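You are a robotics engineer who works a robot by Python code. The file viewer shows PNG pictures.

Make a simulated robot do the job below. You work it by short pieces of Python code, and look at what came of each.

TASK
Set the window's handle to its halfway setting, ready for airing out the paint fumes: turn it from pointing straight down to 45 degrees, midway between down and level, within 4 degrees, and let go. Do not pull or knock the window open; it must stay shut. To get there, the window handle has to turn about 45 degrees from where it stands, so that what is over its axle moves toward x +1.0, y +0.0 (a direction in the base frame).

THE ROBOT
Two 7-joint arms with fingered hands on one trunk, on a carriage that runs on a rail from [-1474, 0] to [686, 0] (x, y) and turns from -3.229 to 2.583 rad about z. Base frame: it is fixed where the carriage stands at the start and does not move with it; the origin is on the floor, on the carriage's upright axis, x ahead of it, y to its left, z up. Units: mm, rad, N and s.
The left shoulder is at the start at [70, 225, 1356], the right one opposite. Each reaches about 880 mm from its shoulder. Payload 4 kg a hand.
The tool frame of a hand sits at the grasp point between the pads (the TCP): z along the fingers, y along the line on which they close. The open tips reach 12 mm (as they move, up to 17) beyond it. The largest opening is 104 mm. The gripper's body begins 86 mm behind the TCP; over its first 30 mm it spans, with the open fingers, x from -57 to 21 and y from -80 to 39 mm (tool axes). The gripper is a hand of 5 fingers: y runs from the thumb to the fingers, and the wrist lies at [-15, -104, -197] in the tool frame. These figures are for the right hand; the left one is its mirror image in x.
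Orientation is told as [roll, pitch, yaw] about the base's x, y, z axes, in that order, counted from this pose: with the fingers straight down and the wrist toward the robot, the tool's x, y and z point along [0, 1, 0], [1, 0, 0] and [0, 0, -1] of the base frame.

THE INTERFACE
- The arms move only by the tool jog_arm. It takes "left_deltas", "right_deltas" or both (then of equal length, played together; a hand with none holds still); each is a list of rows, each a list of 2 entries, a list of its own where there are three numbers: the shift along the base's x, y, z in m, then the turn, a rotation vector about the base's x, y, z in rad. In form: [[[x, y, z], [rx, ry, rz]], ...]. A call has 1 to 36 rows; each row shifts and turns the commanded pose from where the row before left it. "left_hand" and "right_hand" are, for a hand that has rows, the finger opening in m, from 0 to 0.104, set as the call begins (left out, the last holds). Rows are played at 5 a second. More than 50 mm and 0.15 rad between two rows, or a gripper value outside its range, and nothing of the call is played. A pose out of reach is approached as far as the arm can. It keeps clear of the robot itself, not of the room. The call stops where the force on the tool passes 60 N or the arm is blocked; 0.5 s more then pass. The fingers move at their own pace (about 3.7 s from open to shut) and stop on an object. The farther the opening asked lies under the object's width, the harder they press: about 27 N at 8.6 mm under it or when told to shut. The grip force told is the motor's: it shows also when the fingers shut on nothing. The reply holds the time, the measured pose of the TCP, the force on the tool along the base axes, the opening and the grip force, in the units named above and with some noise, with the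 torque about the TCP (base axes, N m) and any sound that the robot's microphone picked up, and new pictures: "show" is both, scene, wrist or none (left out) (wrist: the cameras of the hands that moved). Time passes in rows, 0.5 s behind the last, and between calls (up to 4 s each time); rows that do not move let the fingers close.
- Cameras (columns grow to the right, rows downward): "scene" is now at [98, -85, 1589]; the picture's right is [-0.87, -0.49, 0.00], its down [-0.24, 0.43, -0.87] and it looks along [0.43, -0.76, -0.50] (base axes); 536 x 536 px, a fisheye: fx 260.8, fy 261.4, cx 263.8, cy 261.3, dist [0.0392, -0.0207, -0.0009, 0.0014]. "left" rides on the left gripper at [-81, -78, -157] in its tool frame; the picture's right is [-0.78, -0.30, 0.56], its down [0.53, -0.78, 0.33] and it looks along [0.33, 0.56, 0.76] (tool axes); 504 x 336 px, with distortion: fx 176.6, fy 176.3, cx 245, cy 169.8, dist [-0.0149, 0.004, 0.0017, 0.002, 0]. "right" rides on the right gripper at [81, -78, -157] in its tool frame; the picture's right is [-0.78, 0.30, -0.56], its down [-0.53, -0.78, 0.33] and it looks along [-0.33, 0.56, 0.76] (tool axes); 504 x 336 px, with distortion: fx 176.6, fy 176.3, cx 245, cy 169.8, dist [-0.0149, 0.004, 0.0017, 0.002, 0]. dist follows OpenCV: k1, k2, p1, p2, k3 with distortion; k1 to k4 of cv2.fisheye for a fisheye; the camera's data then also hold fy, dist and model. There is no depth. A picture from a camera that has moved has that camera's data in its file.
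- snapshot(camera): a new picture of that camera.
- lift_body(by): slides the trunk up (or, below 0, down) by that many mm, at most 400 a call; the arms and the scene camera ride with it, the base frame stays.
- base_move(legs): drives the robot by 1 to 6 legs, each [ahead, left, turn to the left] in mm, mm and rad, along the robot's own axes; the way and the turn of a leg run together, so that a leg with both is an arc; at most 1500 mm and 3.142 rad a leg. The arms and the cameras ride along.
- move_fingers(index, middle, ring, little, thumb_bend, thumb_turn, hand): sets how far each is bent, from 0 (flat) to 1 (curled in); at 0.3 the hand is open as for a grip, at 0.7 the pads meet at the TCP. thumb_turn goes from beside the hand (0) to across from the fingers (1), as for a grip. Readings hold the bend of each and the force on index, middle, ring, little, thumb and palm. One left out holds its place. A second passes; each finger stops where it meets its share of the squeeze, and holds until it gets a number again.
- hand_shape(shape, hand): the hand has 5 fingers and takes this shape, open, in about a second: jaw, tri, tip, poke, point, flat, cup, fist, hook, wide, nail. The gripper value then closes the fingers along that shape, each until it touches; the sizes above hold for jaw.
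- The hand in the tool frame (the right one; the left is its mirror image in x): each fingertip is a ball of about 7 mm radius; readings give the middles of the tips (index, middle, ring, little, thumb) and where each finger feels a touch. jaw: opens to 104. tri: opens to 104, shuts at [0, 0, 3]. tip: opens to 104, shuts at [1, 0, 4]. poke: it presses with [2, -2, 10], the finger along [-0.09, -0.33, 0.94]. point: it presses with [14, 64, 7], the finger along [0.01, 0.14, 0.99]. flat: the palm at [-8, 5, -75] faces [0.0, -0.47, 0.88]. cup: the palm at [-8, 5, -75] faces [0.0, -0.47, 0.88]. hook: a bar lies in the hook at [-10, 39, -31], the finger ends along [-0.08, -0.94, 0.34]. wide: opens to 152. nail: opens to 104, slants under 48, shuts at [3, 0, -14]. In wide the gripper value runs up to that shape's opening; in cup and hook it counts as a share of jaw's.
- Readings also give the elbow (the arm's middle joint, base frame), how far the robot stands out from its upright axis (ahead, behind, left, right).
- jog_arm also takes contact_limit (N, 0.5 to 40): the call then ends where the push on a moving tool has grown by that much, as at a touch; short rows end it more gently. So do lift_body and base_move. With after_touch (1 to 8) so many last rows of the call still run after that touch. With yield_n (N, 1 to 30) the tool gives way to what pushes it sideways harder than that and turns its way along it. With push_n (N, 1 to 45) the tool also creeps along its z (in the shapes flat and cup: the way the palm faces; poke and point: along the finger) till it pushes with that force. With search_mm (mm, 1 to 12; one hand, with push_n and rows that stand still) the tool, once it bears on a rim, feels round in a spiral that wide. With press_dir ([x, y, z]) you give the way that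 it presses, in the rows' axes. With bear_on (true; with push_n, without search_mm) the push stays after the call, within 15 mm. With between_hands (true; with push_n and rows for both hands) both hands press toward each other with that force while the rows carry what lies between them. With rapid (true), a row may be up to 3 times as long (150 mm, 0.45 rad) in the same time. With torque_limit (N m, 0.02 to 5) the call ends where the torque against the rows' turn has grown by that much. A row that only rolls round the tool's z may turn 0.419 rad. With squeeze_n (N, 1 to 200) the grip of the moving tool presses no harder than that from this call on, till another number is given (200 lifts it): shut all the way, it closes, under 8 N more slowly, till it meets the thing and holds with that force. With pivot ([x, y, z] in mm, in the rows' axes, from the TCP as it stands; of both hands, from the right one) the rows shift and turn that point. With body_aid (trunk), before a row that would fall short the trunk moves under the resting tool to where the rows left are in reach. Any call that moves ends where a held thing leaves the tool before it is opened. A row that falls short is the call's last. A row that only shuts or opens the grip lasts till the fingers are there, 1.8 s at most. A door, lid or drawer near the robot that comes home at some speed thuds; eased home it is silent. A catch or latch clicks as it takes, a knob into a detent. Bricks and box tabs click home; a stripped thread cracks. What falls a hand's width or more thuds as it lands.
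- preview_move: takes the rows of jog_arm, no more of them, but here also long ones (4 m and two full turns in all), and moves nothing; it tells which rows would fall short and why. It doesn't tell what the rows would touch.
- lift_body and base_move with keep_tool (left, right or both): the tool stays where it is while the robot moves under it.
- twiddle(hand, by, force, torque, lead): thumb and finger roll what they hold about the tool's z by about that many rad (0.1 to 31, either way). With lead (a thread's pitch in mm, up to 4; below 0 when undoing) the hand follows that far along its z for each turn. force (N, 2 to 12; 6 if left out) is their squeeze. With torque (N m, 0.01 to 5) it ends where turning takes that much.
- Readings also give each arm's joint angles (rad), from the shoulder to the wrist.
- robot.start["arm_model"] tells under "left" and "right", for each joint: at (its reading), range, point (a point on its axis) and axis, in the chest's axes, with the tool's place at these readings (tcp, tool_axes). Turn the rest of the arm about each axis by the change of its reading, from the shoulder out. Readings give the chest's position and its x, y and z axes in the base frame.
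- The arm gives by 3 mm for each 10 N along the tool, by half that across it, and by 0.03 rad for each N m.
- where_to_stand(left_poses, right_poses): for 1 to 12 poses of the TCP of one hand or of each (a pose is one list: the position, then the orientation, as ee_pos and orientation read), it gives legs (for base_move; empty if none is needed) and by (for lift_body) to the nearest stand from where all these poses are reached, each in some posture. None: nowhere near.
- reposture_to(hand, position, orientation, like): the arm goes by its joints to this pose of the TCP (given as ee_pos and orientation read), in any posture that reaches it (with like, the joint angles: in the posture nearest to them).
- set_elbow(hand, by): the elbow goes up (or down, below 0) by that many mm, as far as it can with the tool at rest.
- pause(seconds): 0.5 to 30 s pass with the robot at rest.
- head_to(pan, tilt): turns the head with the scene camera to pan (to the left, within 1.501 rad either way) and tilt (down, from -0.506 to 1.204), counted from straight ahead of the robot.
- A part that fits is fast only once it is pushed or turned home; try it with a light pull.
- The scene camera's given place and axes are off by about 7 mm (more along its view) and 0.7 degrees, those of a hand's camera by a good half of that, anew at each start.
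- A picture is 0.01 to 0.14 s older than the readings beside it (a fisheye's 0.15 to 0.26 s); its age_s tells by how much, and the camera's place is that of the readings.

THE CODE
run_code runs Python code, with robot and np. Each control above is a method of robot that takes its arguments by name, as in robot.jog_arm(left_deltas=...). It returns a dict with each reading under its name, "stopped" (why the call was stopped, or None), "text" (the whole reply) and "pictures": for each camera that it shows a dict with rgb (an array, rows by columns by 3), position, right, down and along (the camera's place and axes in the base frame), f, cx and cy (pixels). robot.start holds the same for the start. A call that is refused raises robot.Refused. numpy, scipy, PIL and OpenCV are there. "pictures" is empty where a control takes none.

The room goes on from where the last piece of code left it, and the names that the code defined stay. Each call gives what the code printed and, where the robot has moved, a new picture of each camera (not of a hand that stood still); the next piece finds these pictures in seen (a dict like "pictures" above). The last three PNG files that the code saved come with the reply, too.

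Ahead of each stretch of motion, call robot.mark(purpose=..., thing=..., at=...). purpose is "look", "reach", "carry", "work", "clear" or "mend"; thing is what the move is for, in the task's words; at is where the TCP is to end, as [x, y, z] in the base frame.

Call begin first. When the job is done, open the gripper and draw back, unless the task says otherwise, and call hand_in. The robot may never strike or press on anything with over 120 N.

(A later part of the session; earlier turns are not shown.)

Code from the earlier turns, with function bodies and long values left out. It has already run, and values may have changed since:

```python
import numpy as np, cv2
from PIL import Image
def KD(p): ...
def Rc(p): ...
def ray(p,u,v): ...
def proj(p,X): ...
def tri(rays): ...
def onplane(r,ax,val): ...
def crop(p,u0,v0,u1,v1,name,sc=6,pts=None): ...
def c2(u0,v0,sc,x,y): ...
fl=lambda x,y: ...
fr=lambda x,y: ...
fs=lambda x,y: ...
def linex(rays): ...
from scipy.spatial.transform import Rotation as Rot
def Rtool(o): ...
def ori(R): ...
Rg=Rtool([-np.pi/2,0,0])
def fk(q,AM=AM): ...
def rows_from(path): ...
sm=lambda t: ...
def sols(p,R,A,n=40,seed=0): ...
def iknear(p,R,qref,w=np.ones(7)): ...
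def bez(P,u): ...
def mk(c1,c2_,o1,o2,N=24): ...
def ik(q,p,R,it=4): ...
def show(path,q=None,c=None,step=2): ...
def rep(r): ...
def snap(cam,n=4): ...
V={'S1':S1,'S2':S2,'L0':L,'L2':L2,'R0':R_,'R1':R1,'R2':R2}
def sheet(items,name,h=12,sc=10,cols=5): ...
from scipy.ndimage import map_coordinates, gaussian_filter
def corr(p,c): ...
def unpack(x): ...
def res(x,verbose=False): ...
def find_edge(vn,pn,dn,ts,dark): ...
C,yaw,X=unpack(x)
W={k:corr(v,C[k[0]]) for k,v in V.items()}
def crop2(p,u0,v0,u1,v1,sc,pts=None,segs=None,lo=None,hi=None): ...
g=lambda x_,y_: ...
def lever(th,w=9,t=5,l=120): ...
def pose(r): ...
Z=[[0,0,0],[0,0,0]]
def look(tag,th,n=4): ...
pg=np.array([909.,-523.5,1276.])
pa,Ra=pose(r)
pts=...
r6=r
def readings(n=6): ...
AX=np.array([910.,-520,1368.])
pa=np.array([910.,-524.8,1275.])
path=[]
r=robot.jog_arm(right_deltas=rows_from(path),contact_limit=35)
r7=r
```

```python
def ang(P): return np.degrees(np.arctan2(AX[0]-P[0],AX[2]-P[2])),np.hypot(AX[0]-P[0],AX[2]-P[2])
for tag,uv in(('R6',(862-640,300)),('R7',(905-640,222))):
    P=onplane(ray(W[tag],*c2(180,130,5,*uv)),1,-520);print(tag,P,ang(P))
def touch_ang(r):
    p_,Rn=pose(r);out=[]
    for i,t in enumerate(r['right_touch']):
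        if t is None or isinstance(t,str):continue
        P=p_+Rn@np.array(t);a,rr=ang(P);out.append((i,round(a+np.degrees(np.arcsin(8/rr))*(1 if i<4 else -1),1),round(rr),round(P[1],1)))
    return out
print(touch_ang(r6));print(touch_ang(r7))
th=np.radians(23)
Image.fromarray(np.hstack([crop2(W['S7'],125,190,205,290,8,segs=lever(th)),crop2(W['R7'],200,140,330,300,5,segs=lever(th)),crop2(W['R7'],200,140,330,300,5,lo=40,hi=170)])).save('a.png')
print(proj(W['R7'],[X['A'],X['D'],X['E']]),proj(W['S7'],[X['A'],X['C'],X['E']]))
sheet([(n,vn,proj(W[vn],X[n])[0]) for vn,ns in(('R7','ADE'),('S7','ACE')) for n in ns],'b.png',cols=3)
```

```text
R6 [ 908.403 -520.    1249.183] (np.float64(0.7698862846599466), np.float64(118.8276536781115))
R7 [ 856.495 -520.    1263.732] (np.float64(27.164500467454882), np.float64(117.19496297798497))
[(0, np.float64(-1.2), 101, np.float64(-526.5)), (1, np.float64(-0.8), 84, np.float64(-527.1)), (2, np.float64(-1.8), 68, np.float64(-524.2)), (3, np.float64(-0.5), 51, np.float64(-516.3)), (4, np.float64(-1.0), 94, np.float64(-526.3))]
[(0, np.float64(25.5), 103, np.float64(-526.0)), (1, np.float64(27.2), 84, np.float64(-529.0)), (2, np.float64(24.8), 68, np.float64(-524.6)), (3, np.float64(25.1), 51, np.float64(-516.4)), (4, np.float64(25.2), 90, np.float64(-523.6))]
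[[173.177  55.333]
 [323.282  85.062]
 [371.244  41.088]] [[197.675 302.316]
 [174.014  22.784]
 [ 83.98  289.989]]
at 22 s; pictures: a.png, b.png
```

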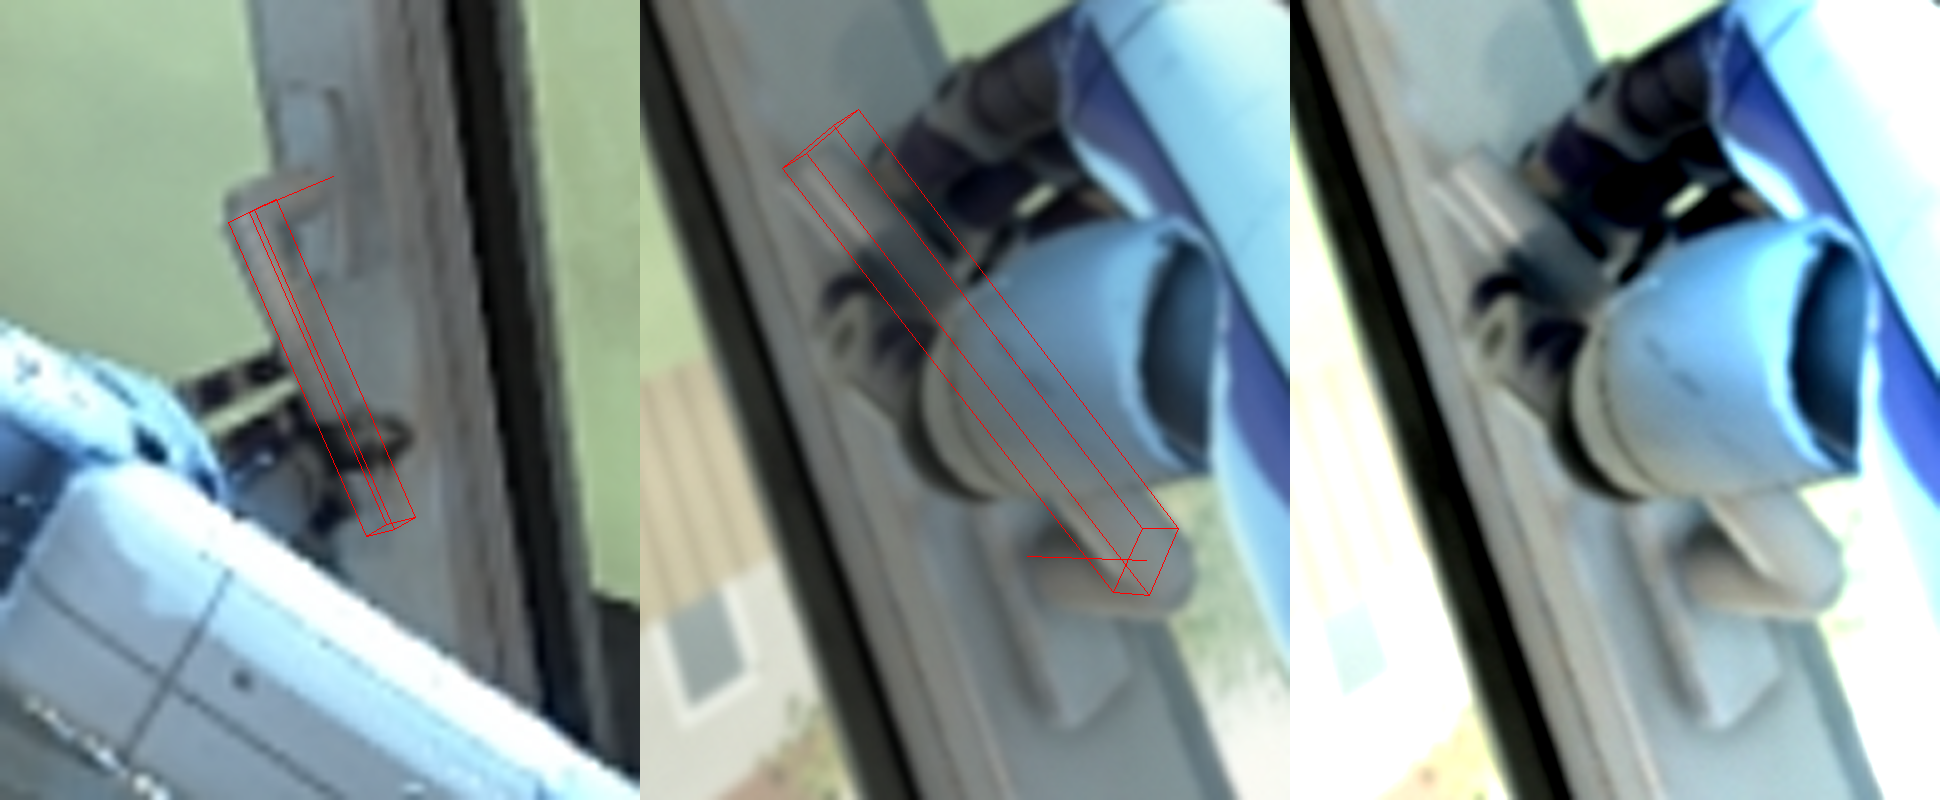

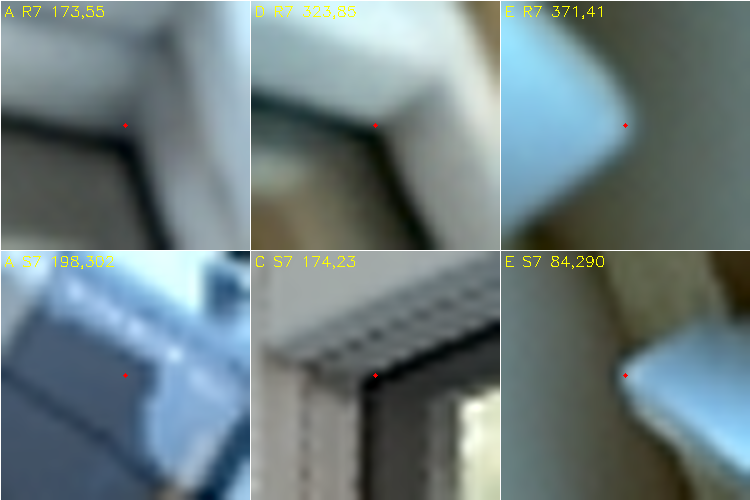

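```python
print(V['S6']['position'],V['S6']['along'],V['S7']['position'],V['S7']['along'])
def edge_off(p,P0,d,ts,dark):
    g=p['rgb'].astype(float).mean(2);d=np.array(d,float);out=[]
    for t in ts:
        P=P0+d*t;a,b,c,e=proj(p,[P,P+d,P+np.array(dark),P+[0,1,0]])
        if not(8<a[0]<g.shape[1]-8 and 8<a[1]<g.shape[0]-8):continue
        tt=(b-a)/np.linalg.norm(b-a);n=np.array([-tt[1],tt[0]]);n*=np.sign(n@(c-a))
        ss=np.arange(-4,4.1,.1)
        pr=np.mean([map_coordinates(g,(a+k*tt+ss[:,None]*n).T[::-1],order=3) for k in range(-3,4)],0)
        i=np.gradient(pr).argmin();out.append(ss[i]/(n@(e-a)))
    return np.round(out,1)
def sash(vn):
    print(vn,'sash edge, as y shift',edge_off(W[vn],X['A'],[0,0,1],np.linspace(120,820,6) if vn[0]=='S' else np.linspace(30,210,5),[-1,0,0]),'fixed frame',edge_off(W[vn],X['D'],[0,0,1],np.linspace(300,850,4) if vn[0]=='S' else np.linspace(30,210,4),[-1,0,0]))
for vn in('S2','S3','S6','S7','R3','R6','R7'):sash(vn)
pm,Rm=pose(r);cp=pm+Rm@np.array([3,20,0]) # point where the fingers bear on the lever
def more(r,dth,drot,dy=0,n=8):
    pm,Rm=pose(r);cp=pm+Rm@np.array([0,18,0]);path=[]
    for t in np.linspace(0,1,n+1):
        u=.5*t+.5*sm(t);Q=Rot.from_rotvec([0,np.radians(dth)*u,0]).as_matrix();Q2=Rot.from_rotvec([0,np.radians(drot)*u,0]).as_matrix()
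        path.append((AX+Q@(cp-AX)+Q2@(pm-cp)+[0,dy*u,0],Q2@Rm))
    return path
path=more(r,20,8,-3);show(path,r['right_joint angles'],[227,0,1356]);print(robot.preview_move(right_deltas=rows_from(path))['text'])
```

```text
[ 325.5  -84.9 1588.4] [ 0.426 -0.755 -0.497] [ 336.6  -88.  1587.4] [ 0.423 -0.754 -0.502]
S2 sash edge, as y shift [-0.  -0.4 -1.2 -1.1 -1.1 -0.7] fixed frame [-0.5 -1.5 -1.5 -1.9]
S3 sash edge, as y shift [2.7 3.3 3.8 3.7 4.3 4.6] fixed frame [1.6 1.5 1.  0.5]
S6 sash edge, as y shift [3.1 3.3 3.8 4.  4.6 3.6] fixed frame [ 1.6  1.5  1.  -0. ]
S7 sash edge, as y shift [4.9 5.3 5.  5.4 5.6 4.9] fixed frame [1.5 1.5 1.  1. ]
R3 sash edge, as y shift [ 1. -0. -0. -0.] fixed frame [-1.7 -1.1]
R6 sash edge, as y shift [3.8 3.1 3.4 3. ] fixed frame [-0.8 -1.1]
R7 sash edge, as y shift [2.9 3.1 3.4 3.6 4. ] fixed frame [0.3 1.  1.3 1.7]
[ 861. -527. 1294.] [ 0.95  0.6  -0.41  1.5  -0.26 -1.72 -1.29] el [ 539. -411. 1205.] ymin -539.0 zmin 1225.0 0.0
[ 855. -528. 1297.] [ 0.95  0.61 -0.41  1.51 -0.24 -1.74 -1.32] el [ 538. -413. 1206.] ymin -539.0 zmin 1227.0 0.0
[ 847. -528. 1302.] [ 0.96  0.62 -0.41  1.53 -0.23 -1.79 -1.36] el [ 538. -416. 1210.] ymin -540.0 zmin 1231.0 0.0
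[ 840. -529. 1309.] [ 0.97  0.63 -0.41  1.54 -0.21 -1.83 -1.4 ] el [ 538. -419. 1214.] ymin -541.0 zmin 1236.0 0.0
[ 835. -530. 1313.] [ 0.98  0.64 -0.41  1.55 -0.2  -1.85 -1.43] el [ 539. -420. 1217.] ymin -542.0 zmin 1240.0 0.0
every row is in reach
right fingertips at the last pose, as now bent (base frame): [[830.0, -534.0, 1300.0], [837.0, -534.0, 1315.0], [851.0, -529.0, 1326.0], [859.0, -516.0, 1339.0], [816.0, -527.0, 1320.0]]
at 22 s; pictures: scene
```

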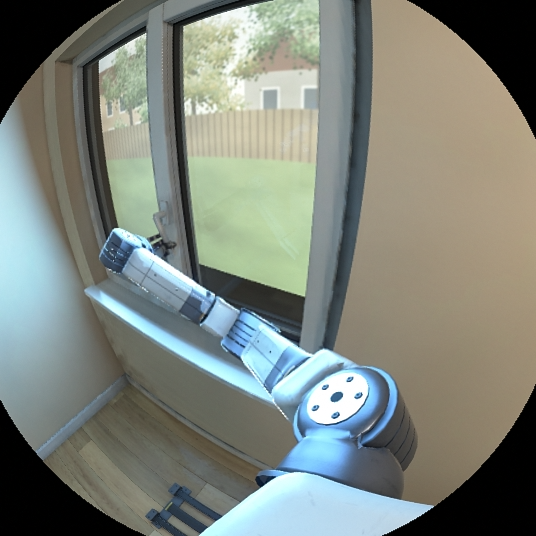

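```python
path=more(r,15,5,-3,8)
robot.mark(purpose="work",thing="window handle",at=path[-1][0].tolist())
r=robot.jog_arm(right_deltas=rows_from(path),contact_limit=20);rep(r)
r8=r;print(touch_ang(r))
th=np.radians(np.mean([t[1] for t in touch_ang(r)])+1)
def look(tag,th,n=3):
    V['S'+tag]=snap('scene',n);V['R'+tag]=snap('right',n)
    for k in('S'+tag,'R'+tag):W[k]=corr(V[k],C[k[0]])
    Image.fromarray(np.hstack([crop2(W['S'+tag],130,190,205,290,8,segs=lever(th)),crop2(W['R'+tag],200,140,330,300,5,segs=lever(th)),crop2(W['R'+tag],200,140,330,300,5,lo=20,hi=200)])).save('a.png')
look('8',th);sash('S8');sash('R8');print(np.degrees(th))
```

```text
stopped: None
t: 24.2
right_ee_pos: [845.1, -526.3, 1303.5]
right_orientation: [-1.577, 0.886, 0.014]
right_contact_force: [34.4, -2.4, -11.2]
right_ft_torque: [-0.2, 0.06, 0.05]
right_gripper_width: 11.1
right_finger_force: 18.2
right_shape: jaw
right_bend: [0.55, 0.6, 0.6, 0.65, 0.77, 1.0]
right_finger forces: [17.4, 10.5, 4.7, 9.3, 7.3, 0.0]
right_fingertips: [[4.0, 24.5, 5.9], [-10.6, 17.2, 6.3], [-28.0, 19.6, 0.5], [-46.1, 14.8, -10.7], [1.6, 0.7, -0.9]]
right_touch: [[5.7, 24.1, -2.3], [-11.2, 18.6, 0.3], [-27.4, 15.9, -1.3], [-44.2, 11.9, -9.9], [0.0, 6.6, -3.5]]
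right_joint angles: [0.953, 0.641, -0.407, 1.59, -0.215, -1.836, -1.393]
right_elbow: [532.8, -422.6, 1209.3]
right joints allow a turn about the tool's z of: [4.014, -0.349]
trunk travel left (down, up): [-851.0, 89.0]
robot x, y, heading: [227.4, 1.8, 0.002]
stands out: [683.0, 1921.0, 339.0, 543.0]
chest position: [239.4, -2.3, 1354.5]
chest axes: [[1.0, 0.0003, -0.0095], [-0.0002, 1.0, 0.0018], [0.0095, -0.0018, 1.0]]
head pan, tilt: [-1.056, 0.52]
[(0, np.float64(36.4), 102, np.float64(-523.9)), (1, np.float64(37.2), 84, np.float64(-526.2)), (2, np.float64(36.2), 68, np.float64(-524.4)), (3, np.float64(36.0), 51, np.float64(-515.5)), (4, np.float64(36.2), 92, np.float64(-522.7))]
S8 sash edge, as y shift [0.4 5.3 4.6 5.4 4.9 4.6] fixed frame [1.  1.  0.5 1. ]
R8 sash edge, as y shift [0.3 0.9 1.2 1.2 1.7] fixed frame [1.1 1.4 1.4 2. ]
37.4
at 24 s; pictures: scene, right, a.png
```

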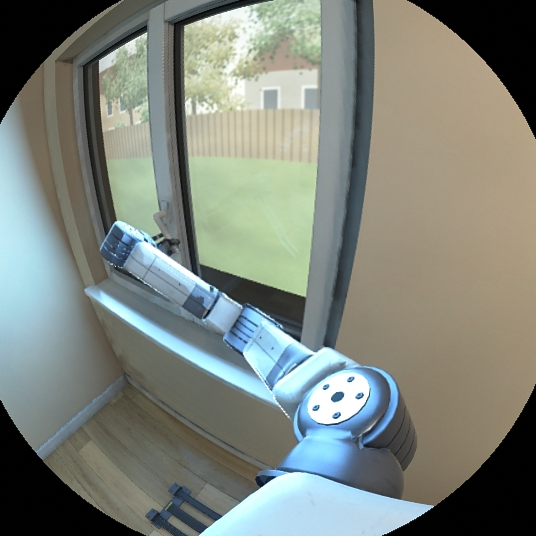

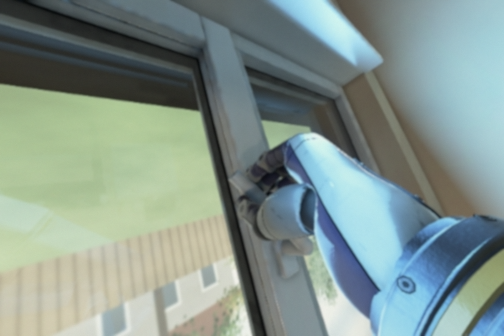

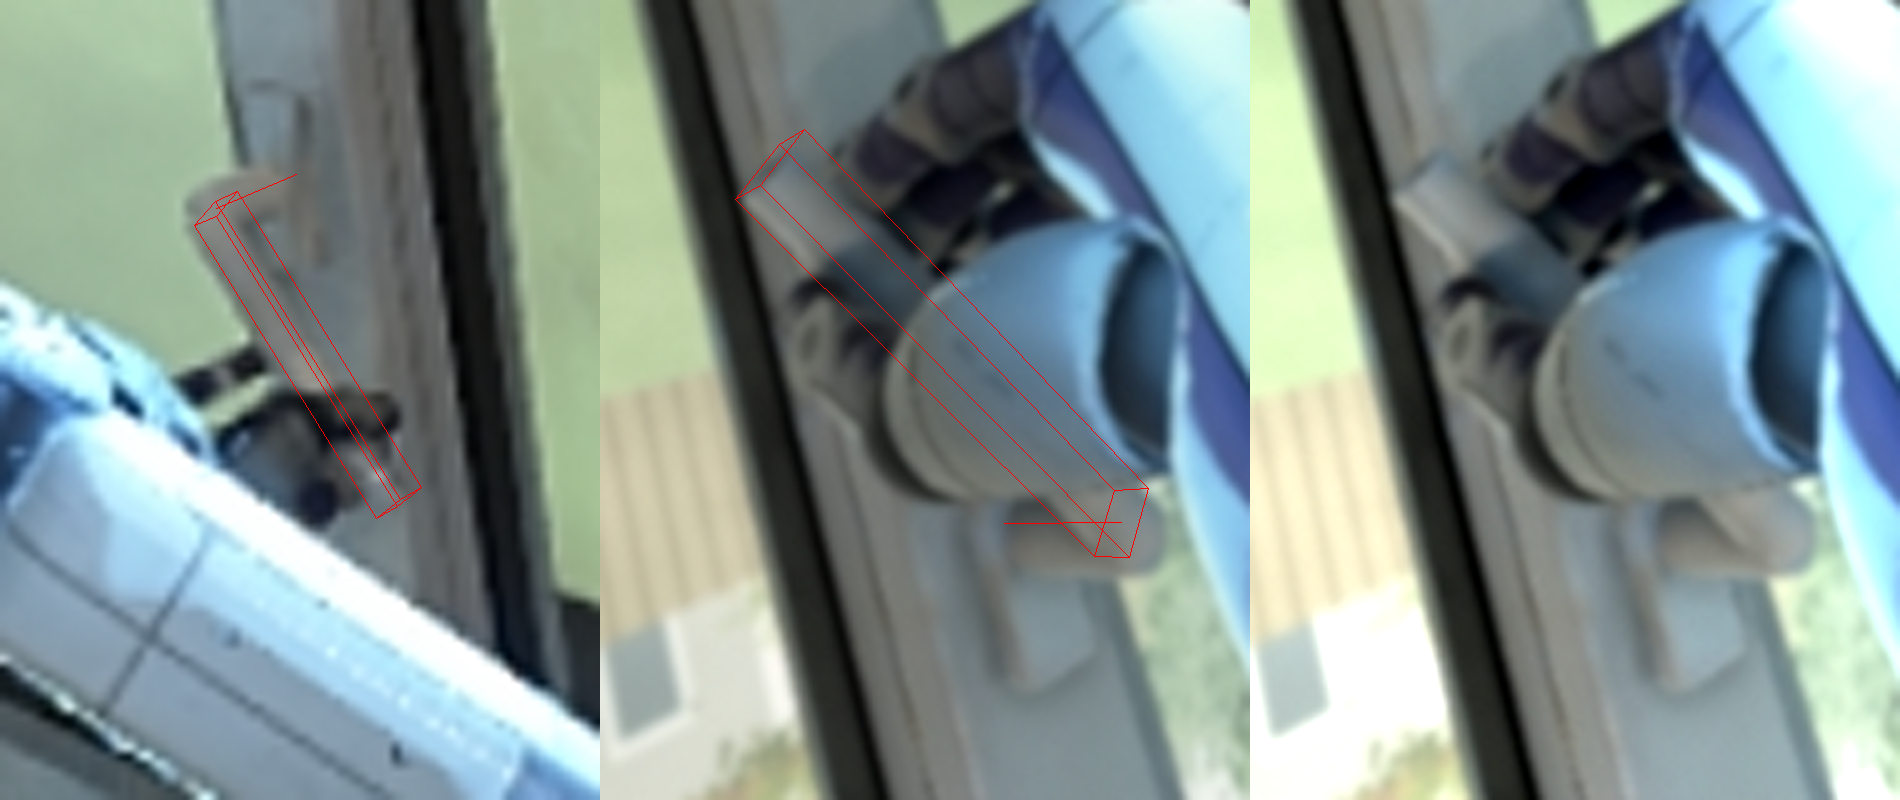

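```python
path=more(r,8,7,-1,6)
robot.mark(purpose="work",thing="window handle",at=path[-1][0].tolist())
r=robot.jog_arm(right_deltas=rows_from(path),contact_limit=15);rep(r)
r9=r;print(touch_ang(r))
look('9',np.pi/4);sash('S9');sash('R9')
```

```text
stopped: None
t: 25.9
right_ee_pos: [836.3, -527.0, 1312.5]
right_orientation: [-1.582, 1.013, 0.01]
right_contact_force: [34.6, -1.5, -13.3]
right_ft_torque: [-0.23, -0.01, 0.11]
right_gripper_width: 11.4
right_finger_force: 18.3
right_shape: jaw
right_bend: [0.55, 0.6, 0.6, 0.64, 0.77, 1.0]
right_finger forces: [18.0, 10.1, 3.7, 10.1, 6.6, 0.0]
right_fingertips: [[4.0, 24.5, 5.9], [-10.6, 17.2, 6.3], [-28.0, 19.6, 0.5], [-46.1, 14.8, -10.7], [1.6, 0.7, -0.9]]
right_touch: [[6.4, 24.3, -1.2], [-11.5, 17.9, 0.3], [-26.5, 16.3, -1.3], [-45.5, 12.1, -10.7], [-1.7, 6.0, -2.8]]
right_joint angles: [1.0, 0.648, -0.431, 1.571, -0.185, -1.92, -1.497]
right_elbow: [539.4, -422.1, 1220.0]
right joints allow a turn about the tool's z of: [4.189, -1.571]
trunk travel left (down, up): [-851.0, 89.0]
robot x, y, heading: [227.4, 1.8, 0.002]
stands out: [679.0, 1921.0, 339.0, 544.0]
chest position: [239.4, -2.1, 1354.5]
chest axes: [[1.0, 0.0002, -0.0095], [-0.0002, 1.0, 0.0017], [0.0095, -0.0017, 1.0]]
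head pan, tilt: [-1.056, 0.52]
[(0, np.float64(44.3), 104, np.float64(-525.8)), (1, np.float64(45.6), 84, np.float64(-527.0)), (2, np.float64(44.2), 70, np.float64(-525.1)), (3, np.float64(43.8), 51, np.float64(-515.3)), (4, np.float64(44.2), 91, np.float64(-524.1))]
S9 sash edge, as y shift [-13.7   5.3   4.6   5.1   4.9   4.2] fixed frame [1.5 1.  0.5 0.5]
R9 sash edge, as y shift [1.3 1.6 1.8 1.8 1.7] fixed frame [0.4 0.3 0.7 3.6]
at 26 s; pictures: scene, right, a.png
```

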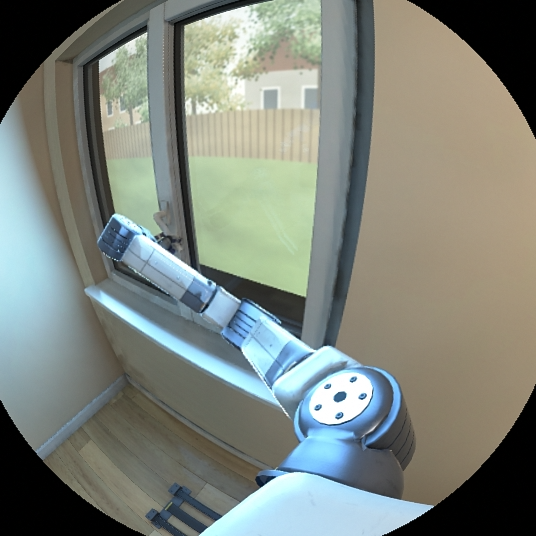

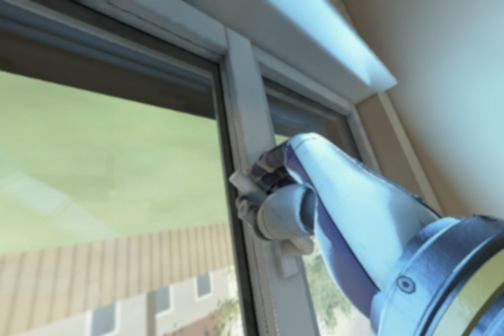

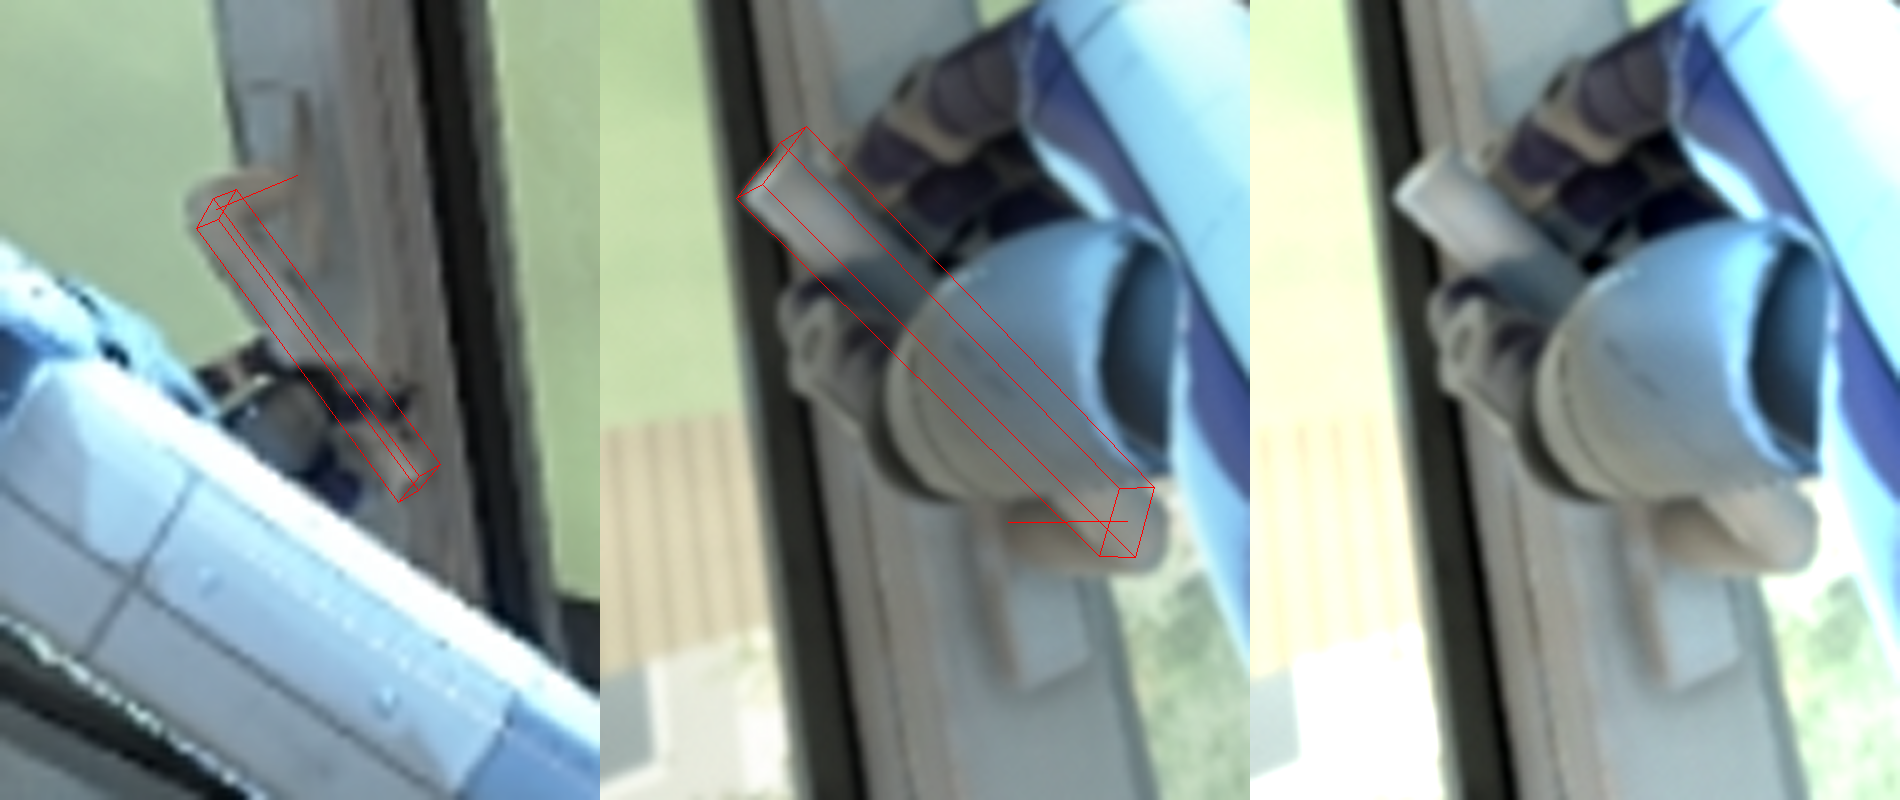

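```python
a=onplane(ray(W['R9'],*c2(200,140,5,177,176)),1,-519);b=onplane(ray(W['R9'],*c2(200,140,5,522,524)),1,-519)
print(a,b,ang(a),np.degrees(np.arctan2(b[0]-a[0],b[2]-a[2])))
cmd=np.array([844.2,-524.8,1302.2])
for rr,args in((r7,(15,5,-3,8)),(r8,(8,7,-1,6))):
    pp=more(rr,*args);cmd+=pp[-1][0]-pp[0][0]
print('commanded',cmd)
Ry=lambda d:Rot.from_rotvec([0,np.radians(d),0]).as_matrix()@Rg
prel=np.array([843.,-526,1305])
rel=[(cmd+(prel-cmd)*u,Ry(57-10*u)) for u in [0,.12,.3,.48,.64,.77,.87,.94,.98,1]]
pout=np.array([843.,-380,1290])
out=[(bez([prel,prel+[0,60,0],pout],sm(t)),Ry(47-22*sm((t-.35)/.65))) for t in np.linspace(0,1,11)]
off=np.array(r['right_ee_pos'])-cmd
show([(p,R) for p,R in rel+out[1:]],r['right_joint angles'],[227,0,1356])
print(robot.preview_move(right_deltas=rows_from(rel+out[1:]))['text'])
```

```text
[ 825.226 -519.    1286.329] [ 906.674 -519.    1367.876] (np.float64(46.06805634884749), np.float64(117.71468288312262)) 44.96523126577994
commanded [ 815.537 -528.8   1325.126]
[ 816. -529. 1325.] [ 1.    0.66 -0.42  1.59 -0.18 -1.95 -1.5 ] el [ 537. -427. 1223.] ymin -540.0 zmin 1250.0 0.0
[ 824. -528. 1319.] [ 0.98  0.65 -0.41  1.58 -0.2  -1.9  -1.45] el [ 537. -424. 1218.] ymin -539.0 zmin 1245.0 0.0
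[ 833. -527. 1312.] [ 0.97  0.64 -0.41  1.57 -0.22 -1.85 -1.39] el [ 536. -421. 1213.] ymin -538.0 zmin 1240.0 0.0
[ 839. -526. 1308.] [ 0.95  0.63 -0.41  1.56 -0.23 -1.81 -1.35] el [ 536. -418. 1209.] ymin -537.0 zmin 1236.0 0.0
[ 842. -526. 1305.] [ 0.95  0.62 -0.41  1.56 -0.24 -1.79 -1.33] el [ 536. -417. 1208.] ymin -537.0 zmin 1235.0 0.0
[ 843. -523. 1305.] [ 0.95  0.62 -0.41  1.56 -0.24 -1.8  -1.33] el [ 537. -416. 1207.] ymin -534.0 zmin 1235.0 0.0
[ 843. -499. 1304.] [ 0.96  0.58 -0.44  1.58 -0.27 -1.84 -1.32] el [ 543. -405. 1205.] ymin -510.0 zmin 1234.0 0.0
[ 843. -460. 1301.] [ 0.95  0.53 -0.48  1.62 -0.33 -1.88 -1.26] el [ 550. -388. 1197.] ymin -470.0 zmin 1233.0 0.0
[ 843. -416. 1296.] [ 0.91  0.47 -0.52  1.69 -0.43 -1.87 -1.11] el [ 552. -369. 1182.] ymin -427.0 zmin 1234.0 0.0
[ 843. -385. 1291.] [ 0.88  0.42 -0.56  1.72 -0.53 -1.85 -0.98] el [ 551. -355. 1170.] ymin -396.0 zmin 1236.0 0.0
every row is in reach
right fingertips at the last pose, as now bent (base frame): [[863.0, -386.0, 1277.0], [864.0, -386.0, 1293.0], [873.0, -381.0, 1308.0], [875.0, -369.0, 1325.0], [843.0, -379.0, 1289.0]]
at 26 s; pictures: scene
```

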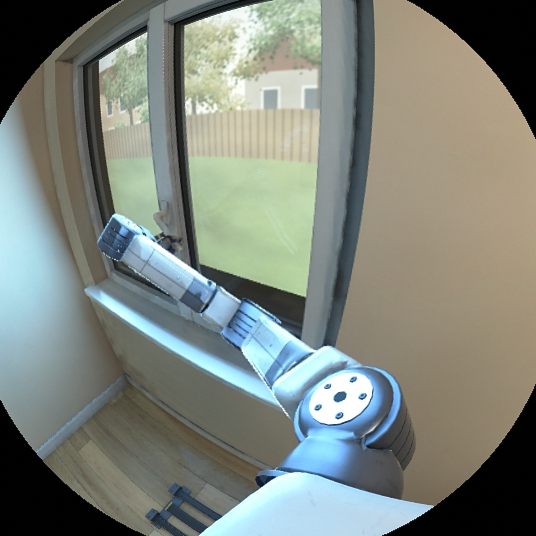

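```python
rel=[(cmd+(prel-cmd)*u,Ry(57-10*u)) for u in [0,.18,.36,.52,.66,.78,.88,.95,1]]
robot.mark(purpose="clear",thing="window handle",at=prel.tolist())
r=robot.jog_arm(right_deltas=rows_from(rel),right_hand=0.075);rep(r)
r10=r
look('10',np.pi/4,2);sash('S10');sash('R10')
```

```text
stopped: None
t: 27.9
right_ee_pos: [843.0, -525.1, 1305.1]
right_orientation: [-1.575, 0.82, -0.006]
right_contact_force: [-0.5, 0.0, -0.3]
right_ft_torque: [-0.02, -0.02, 0.02]
right_gripper_width: 75.8
right_finger_force: 0.2
right_shape: jaw
right_bend: [0.41, 0.41, 0.41, 0.43, 0.41, 0.99]
right_finger forces: [0.0, 0.0, 0.0, 0.0, 0.1, 0.0]
right_fingertips: [[6.2, 44.5, 3.8], [-11.5, 44.5, 3.4], [-26.0, 45.2, 0.0], [-43.1, 46.1, -14.5], [-0.2, -45.7, 3.8]]
right_joint angles: [0.949, 0.623, -0.407, 1.559, -0.243, -1.791, -1.33]
right_elbow: [535.7, -417.4, 1204.9]
right joints allow a turn about the tool's z of: [3.84, -0.524]
trunk travel left (down, up): [-851.0, 89.0]
robot x, y, heading: [227.4, 1.8, 0.002]
stands out: [688.0, 1921.0, 342.0, 540.0]
chest position: [227.0, -0.7, 1356.3]
chest axes: [[1.0, 0.0, -0.0001], [0.0, 1.0, 0.0], [0.0001, 0.0, 1.0]]
head pan, tilt: [-1.056, 0.52]
S10 sash edge, as y shift [2.2 4.9 5.  4.7 5.  5.3] fixed frame [ 1.6  1.   1.  -0. ]
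R10 sash edge, as y shift [0.6 0.6 0.6 1.2 0.8] fixed frame [ 0.3 -0.   0.3  0.7]
at 28 s; pictures: scene, right, left, a.png
```

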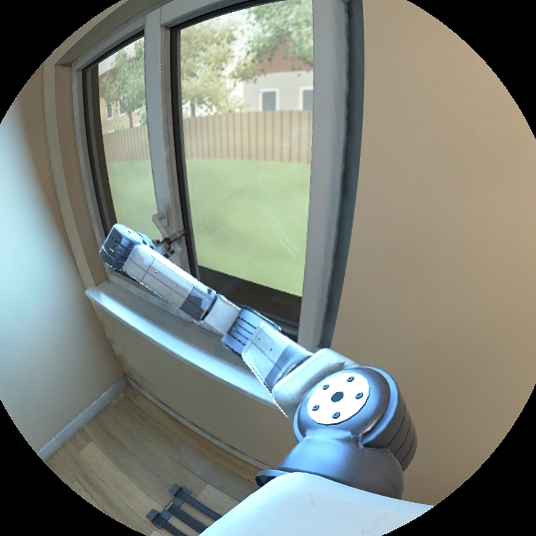

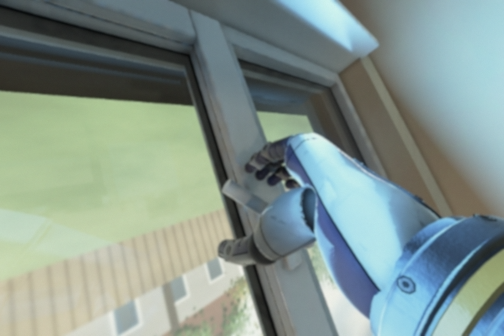

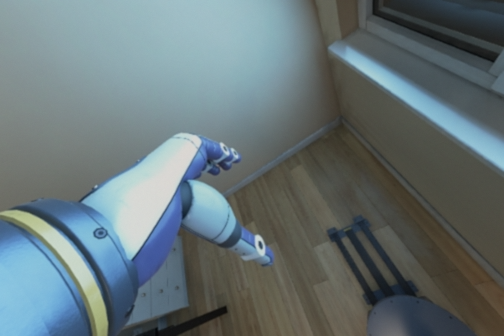

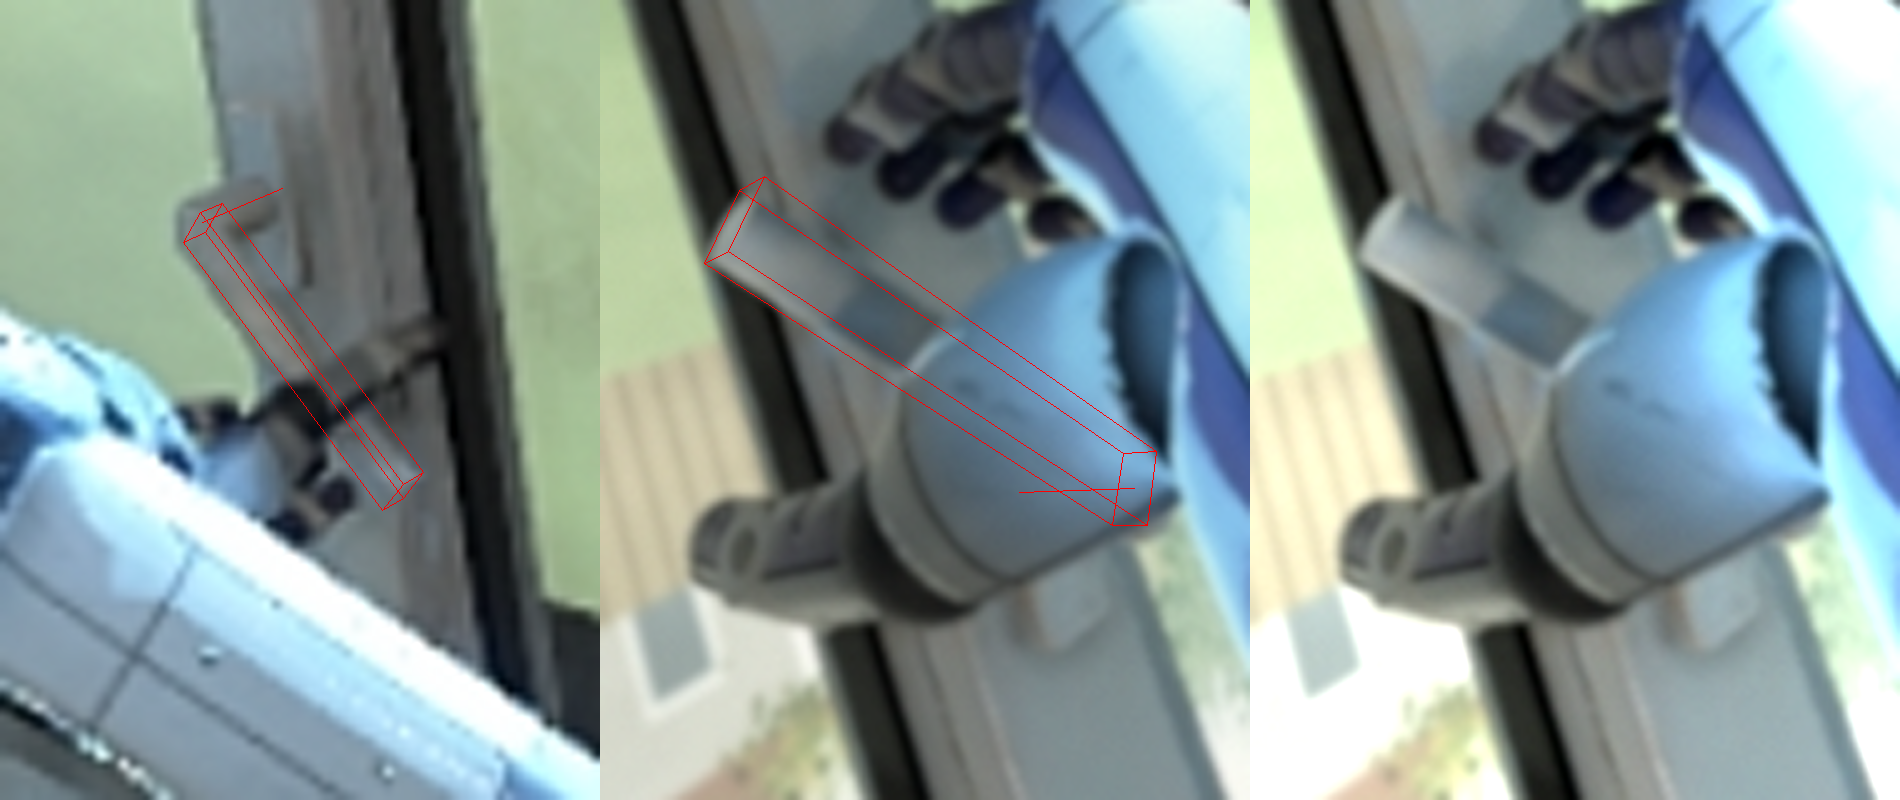

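```python
pout=np.array([843.,-360,1280])
out=[(bez([prel,prel+[0,80,0],pout],sm(t)),Ry(47-22*sm((t-.35)/.65))) for t in np.linspace(0,1,11)]
robot.mark(purpose="clear",thing="window handle",at=pout.tolist())
r=robot.jog_arm(right_deltas=rows_from(out),right_hand=0.104);rep(r)
look('11',np.pi/4,4);sash('S11');sash('R11')
u,v=proj(W['R11'],AX+[-42,0,-42])[0].astype(int)
Image.fromarray(np.vstack([np.hstack([crop2(W['S11'],135,195,205,265,9,segs=sg,lo=20,hi=200),crop2(W['R11'],u-52,v-52,u+53,v+53,6,segs=sg,lo=20,hi=220)]) for sg in(lever(np.pi/4),None)])).save('a.png');print(u,v)
```

```text
stopped: None
t: 30.4
right_ee_pos: [842.5, -361.0, 1279.7]
right_orientation: [-1.573, 0.434, -0.003]
right_contact_force: [0.4, 0.3, 0.1]
right_ft_torque: [0.01, -0.03, 0.03]
right_gripper_width: 97.6
right_finger_force: 0.1
right_shape: jaw
right_bend: [0.32, 0.3, 0.3, 0.3, 0.34, 0.97]
right_finger forces: [0.0, 0.0, 0.0, 0.0, 0.0, 0.1]
right_fingertips: [[5.0, 56.3, 3.8], [-11.6, 59.1, 4.0], [-27.4, 59.3, -0.2], [-42.6, 56.3, -19.3], [-0.5, -59.0, 2.0]]
right_joint angles: [0.874, 0.38, -0.604, 1.716, -0.579, -1.866, -0.93]
right_elbow: [553.5, -342.5, 1163.0]
right joints allow a turn about the tool's z of: [2.793, -2.094]
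trunk travel left (down, up): [-851.0, 89.0]
robot x, y, heading: [227.3, 1.8, 0.002]
stands out: [695.0, 1921.0, 341.0, 417.0]
chest position: [226.9, -0.8, 1356.3]
chest axes: [[1.0, 0.0, -0.0001], [0.0, 1.0, 0.0], [0.0001, 0.0, 1.0]]
head pan, tilt: [-1.056, 0.52]
S11 sash edge, as y shift [4.9 4.5 5.  4.7 4.6 5.3] fixed frame [ 1.6  1.5  1.  -0. ]
R11 sash edge, as y shift [4.3 4.3 3.7 2.5 2.5] fixed frame [0.5 0.5 0.9 0.9]
218 228
at 35 s; pictures: scene, right, a.png
```

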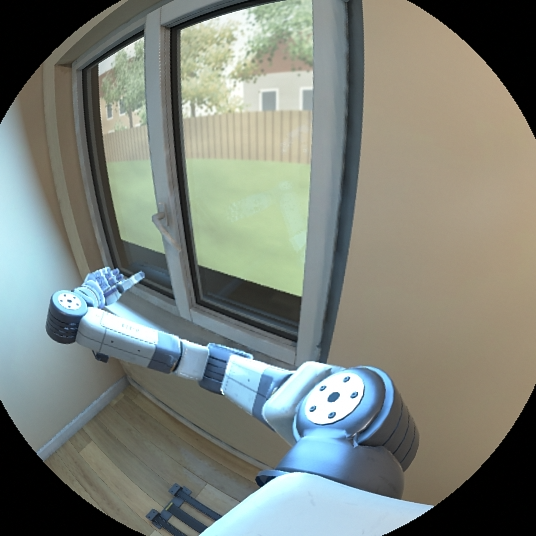

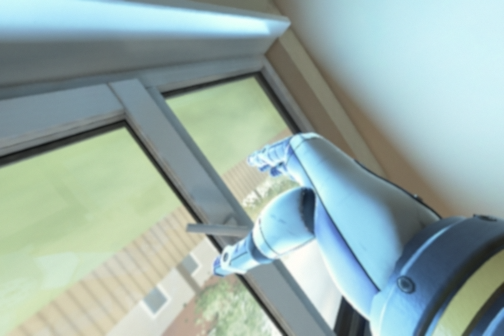

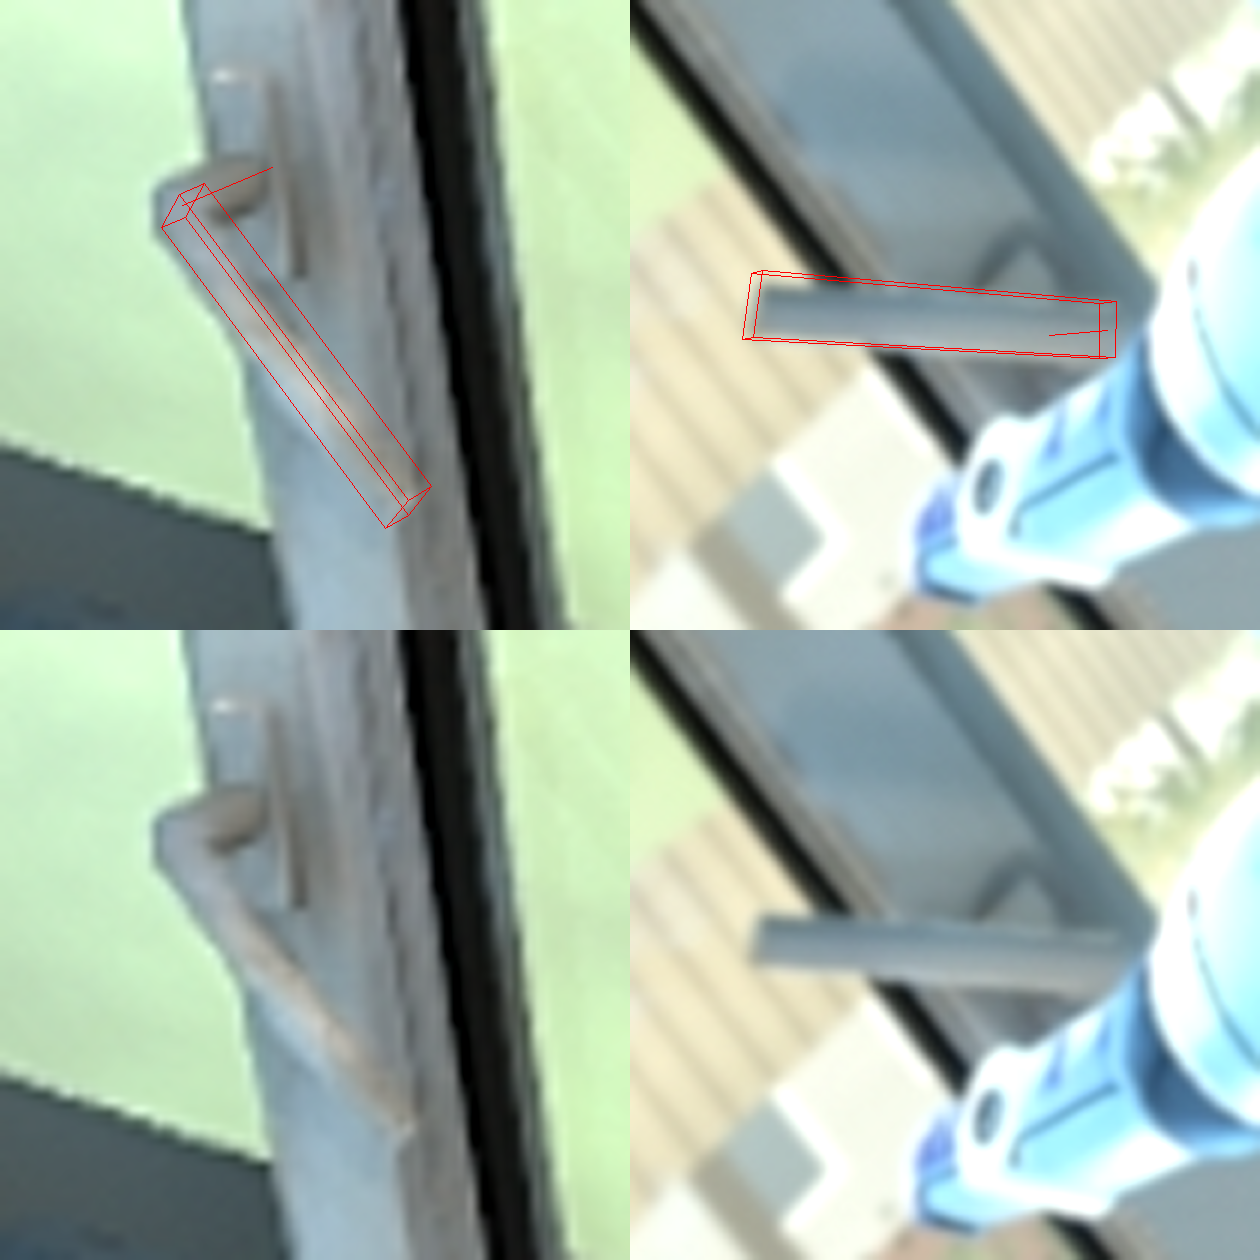

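Request:
hand_in()

```text
Handed in.
```

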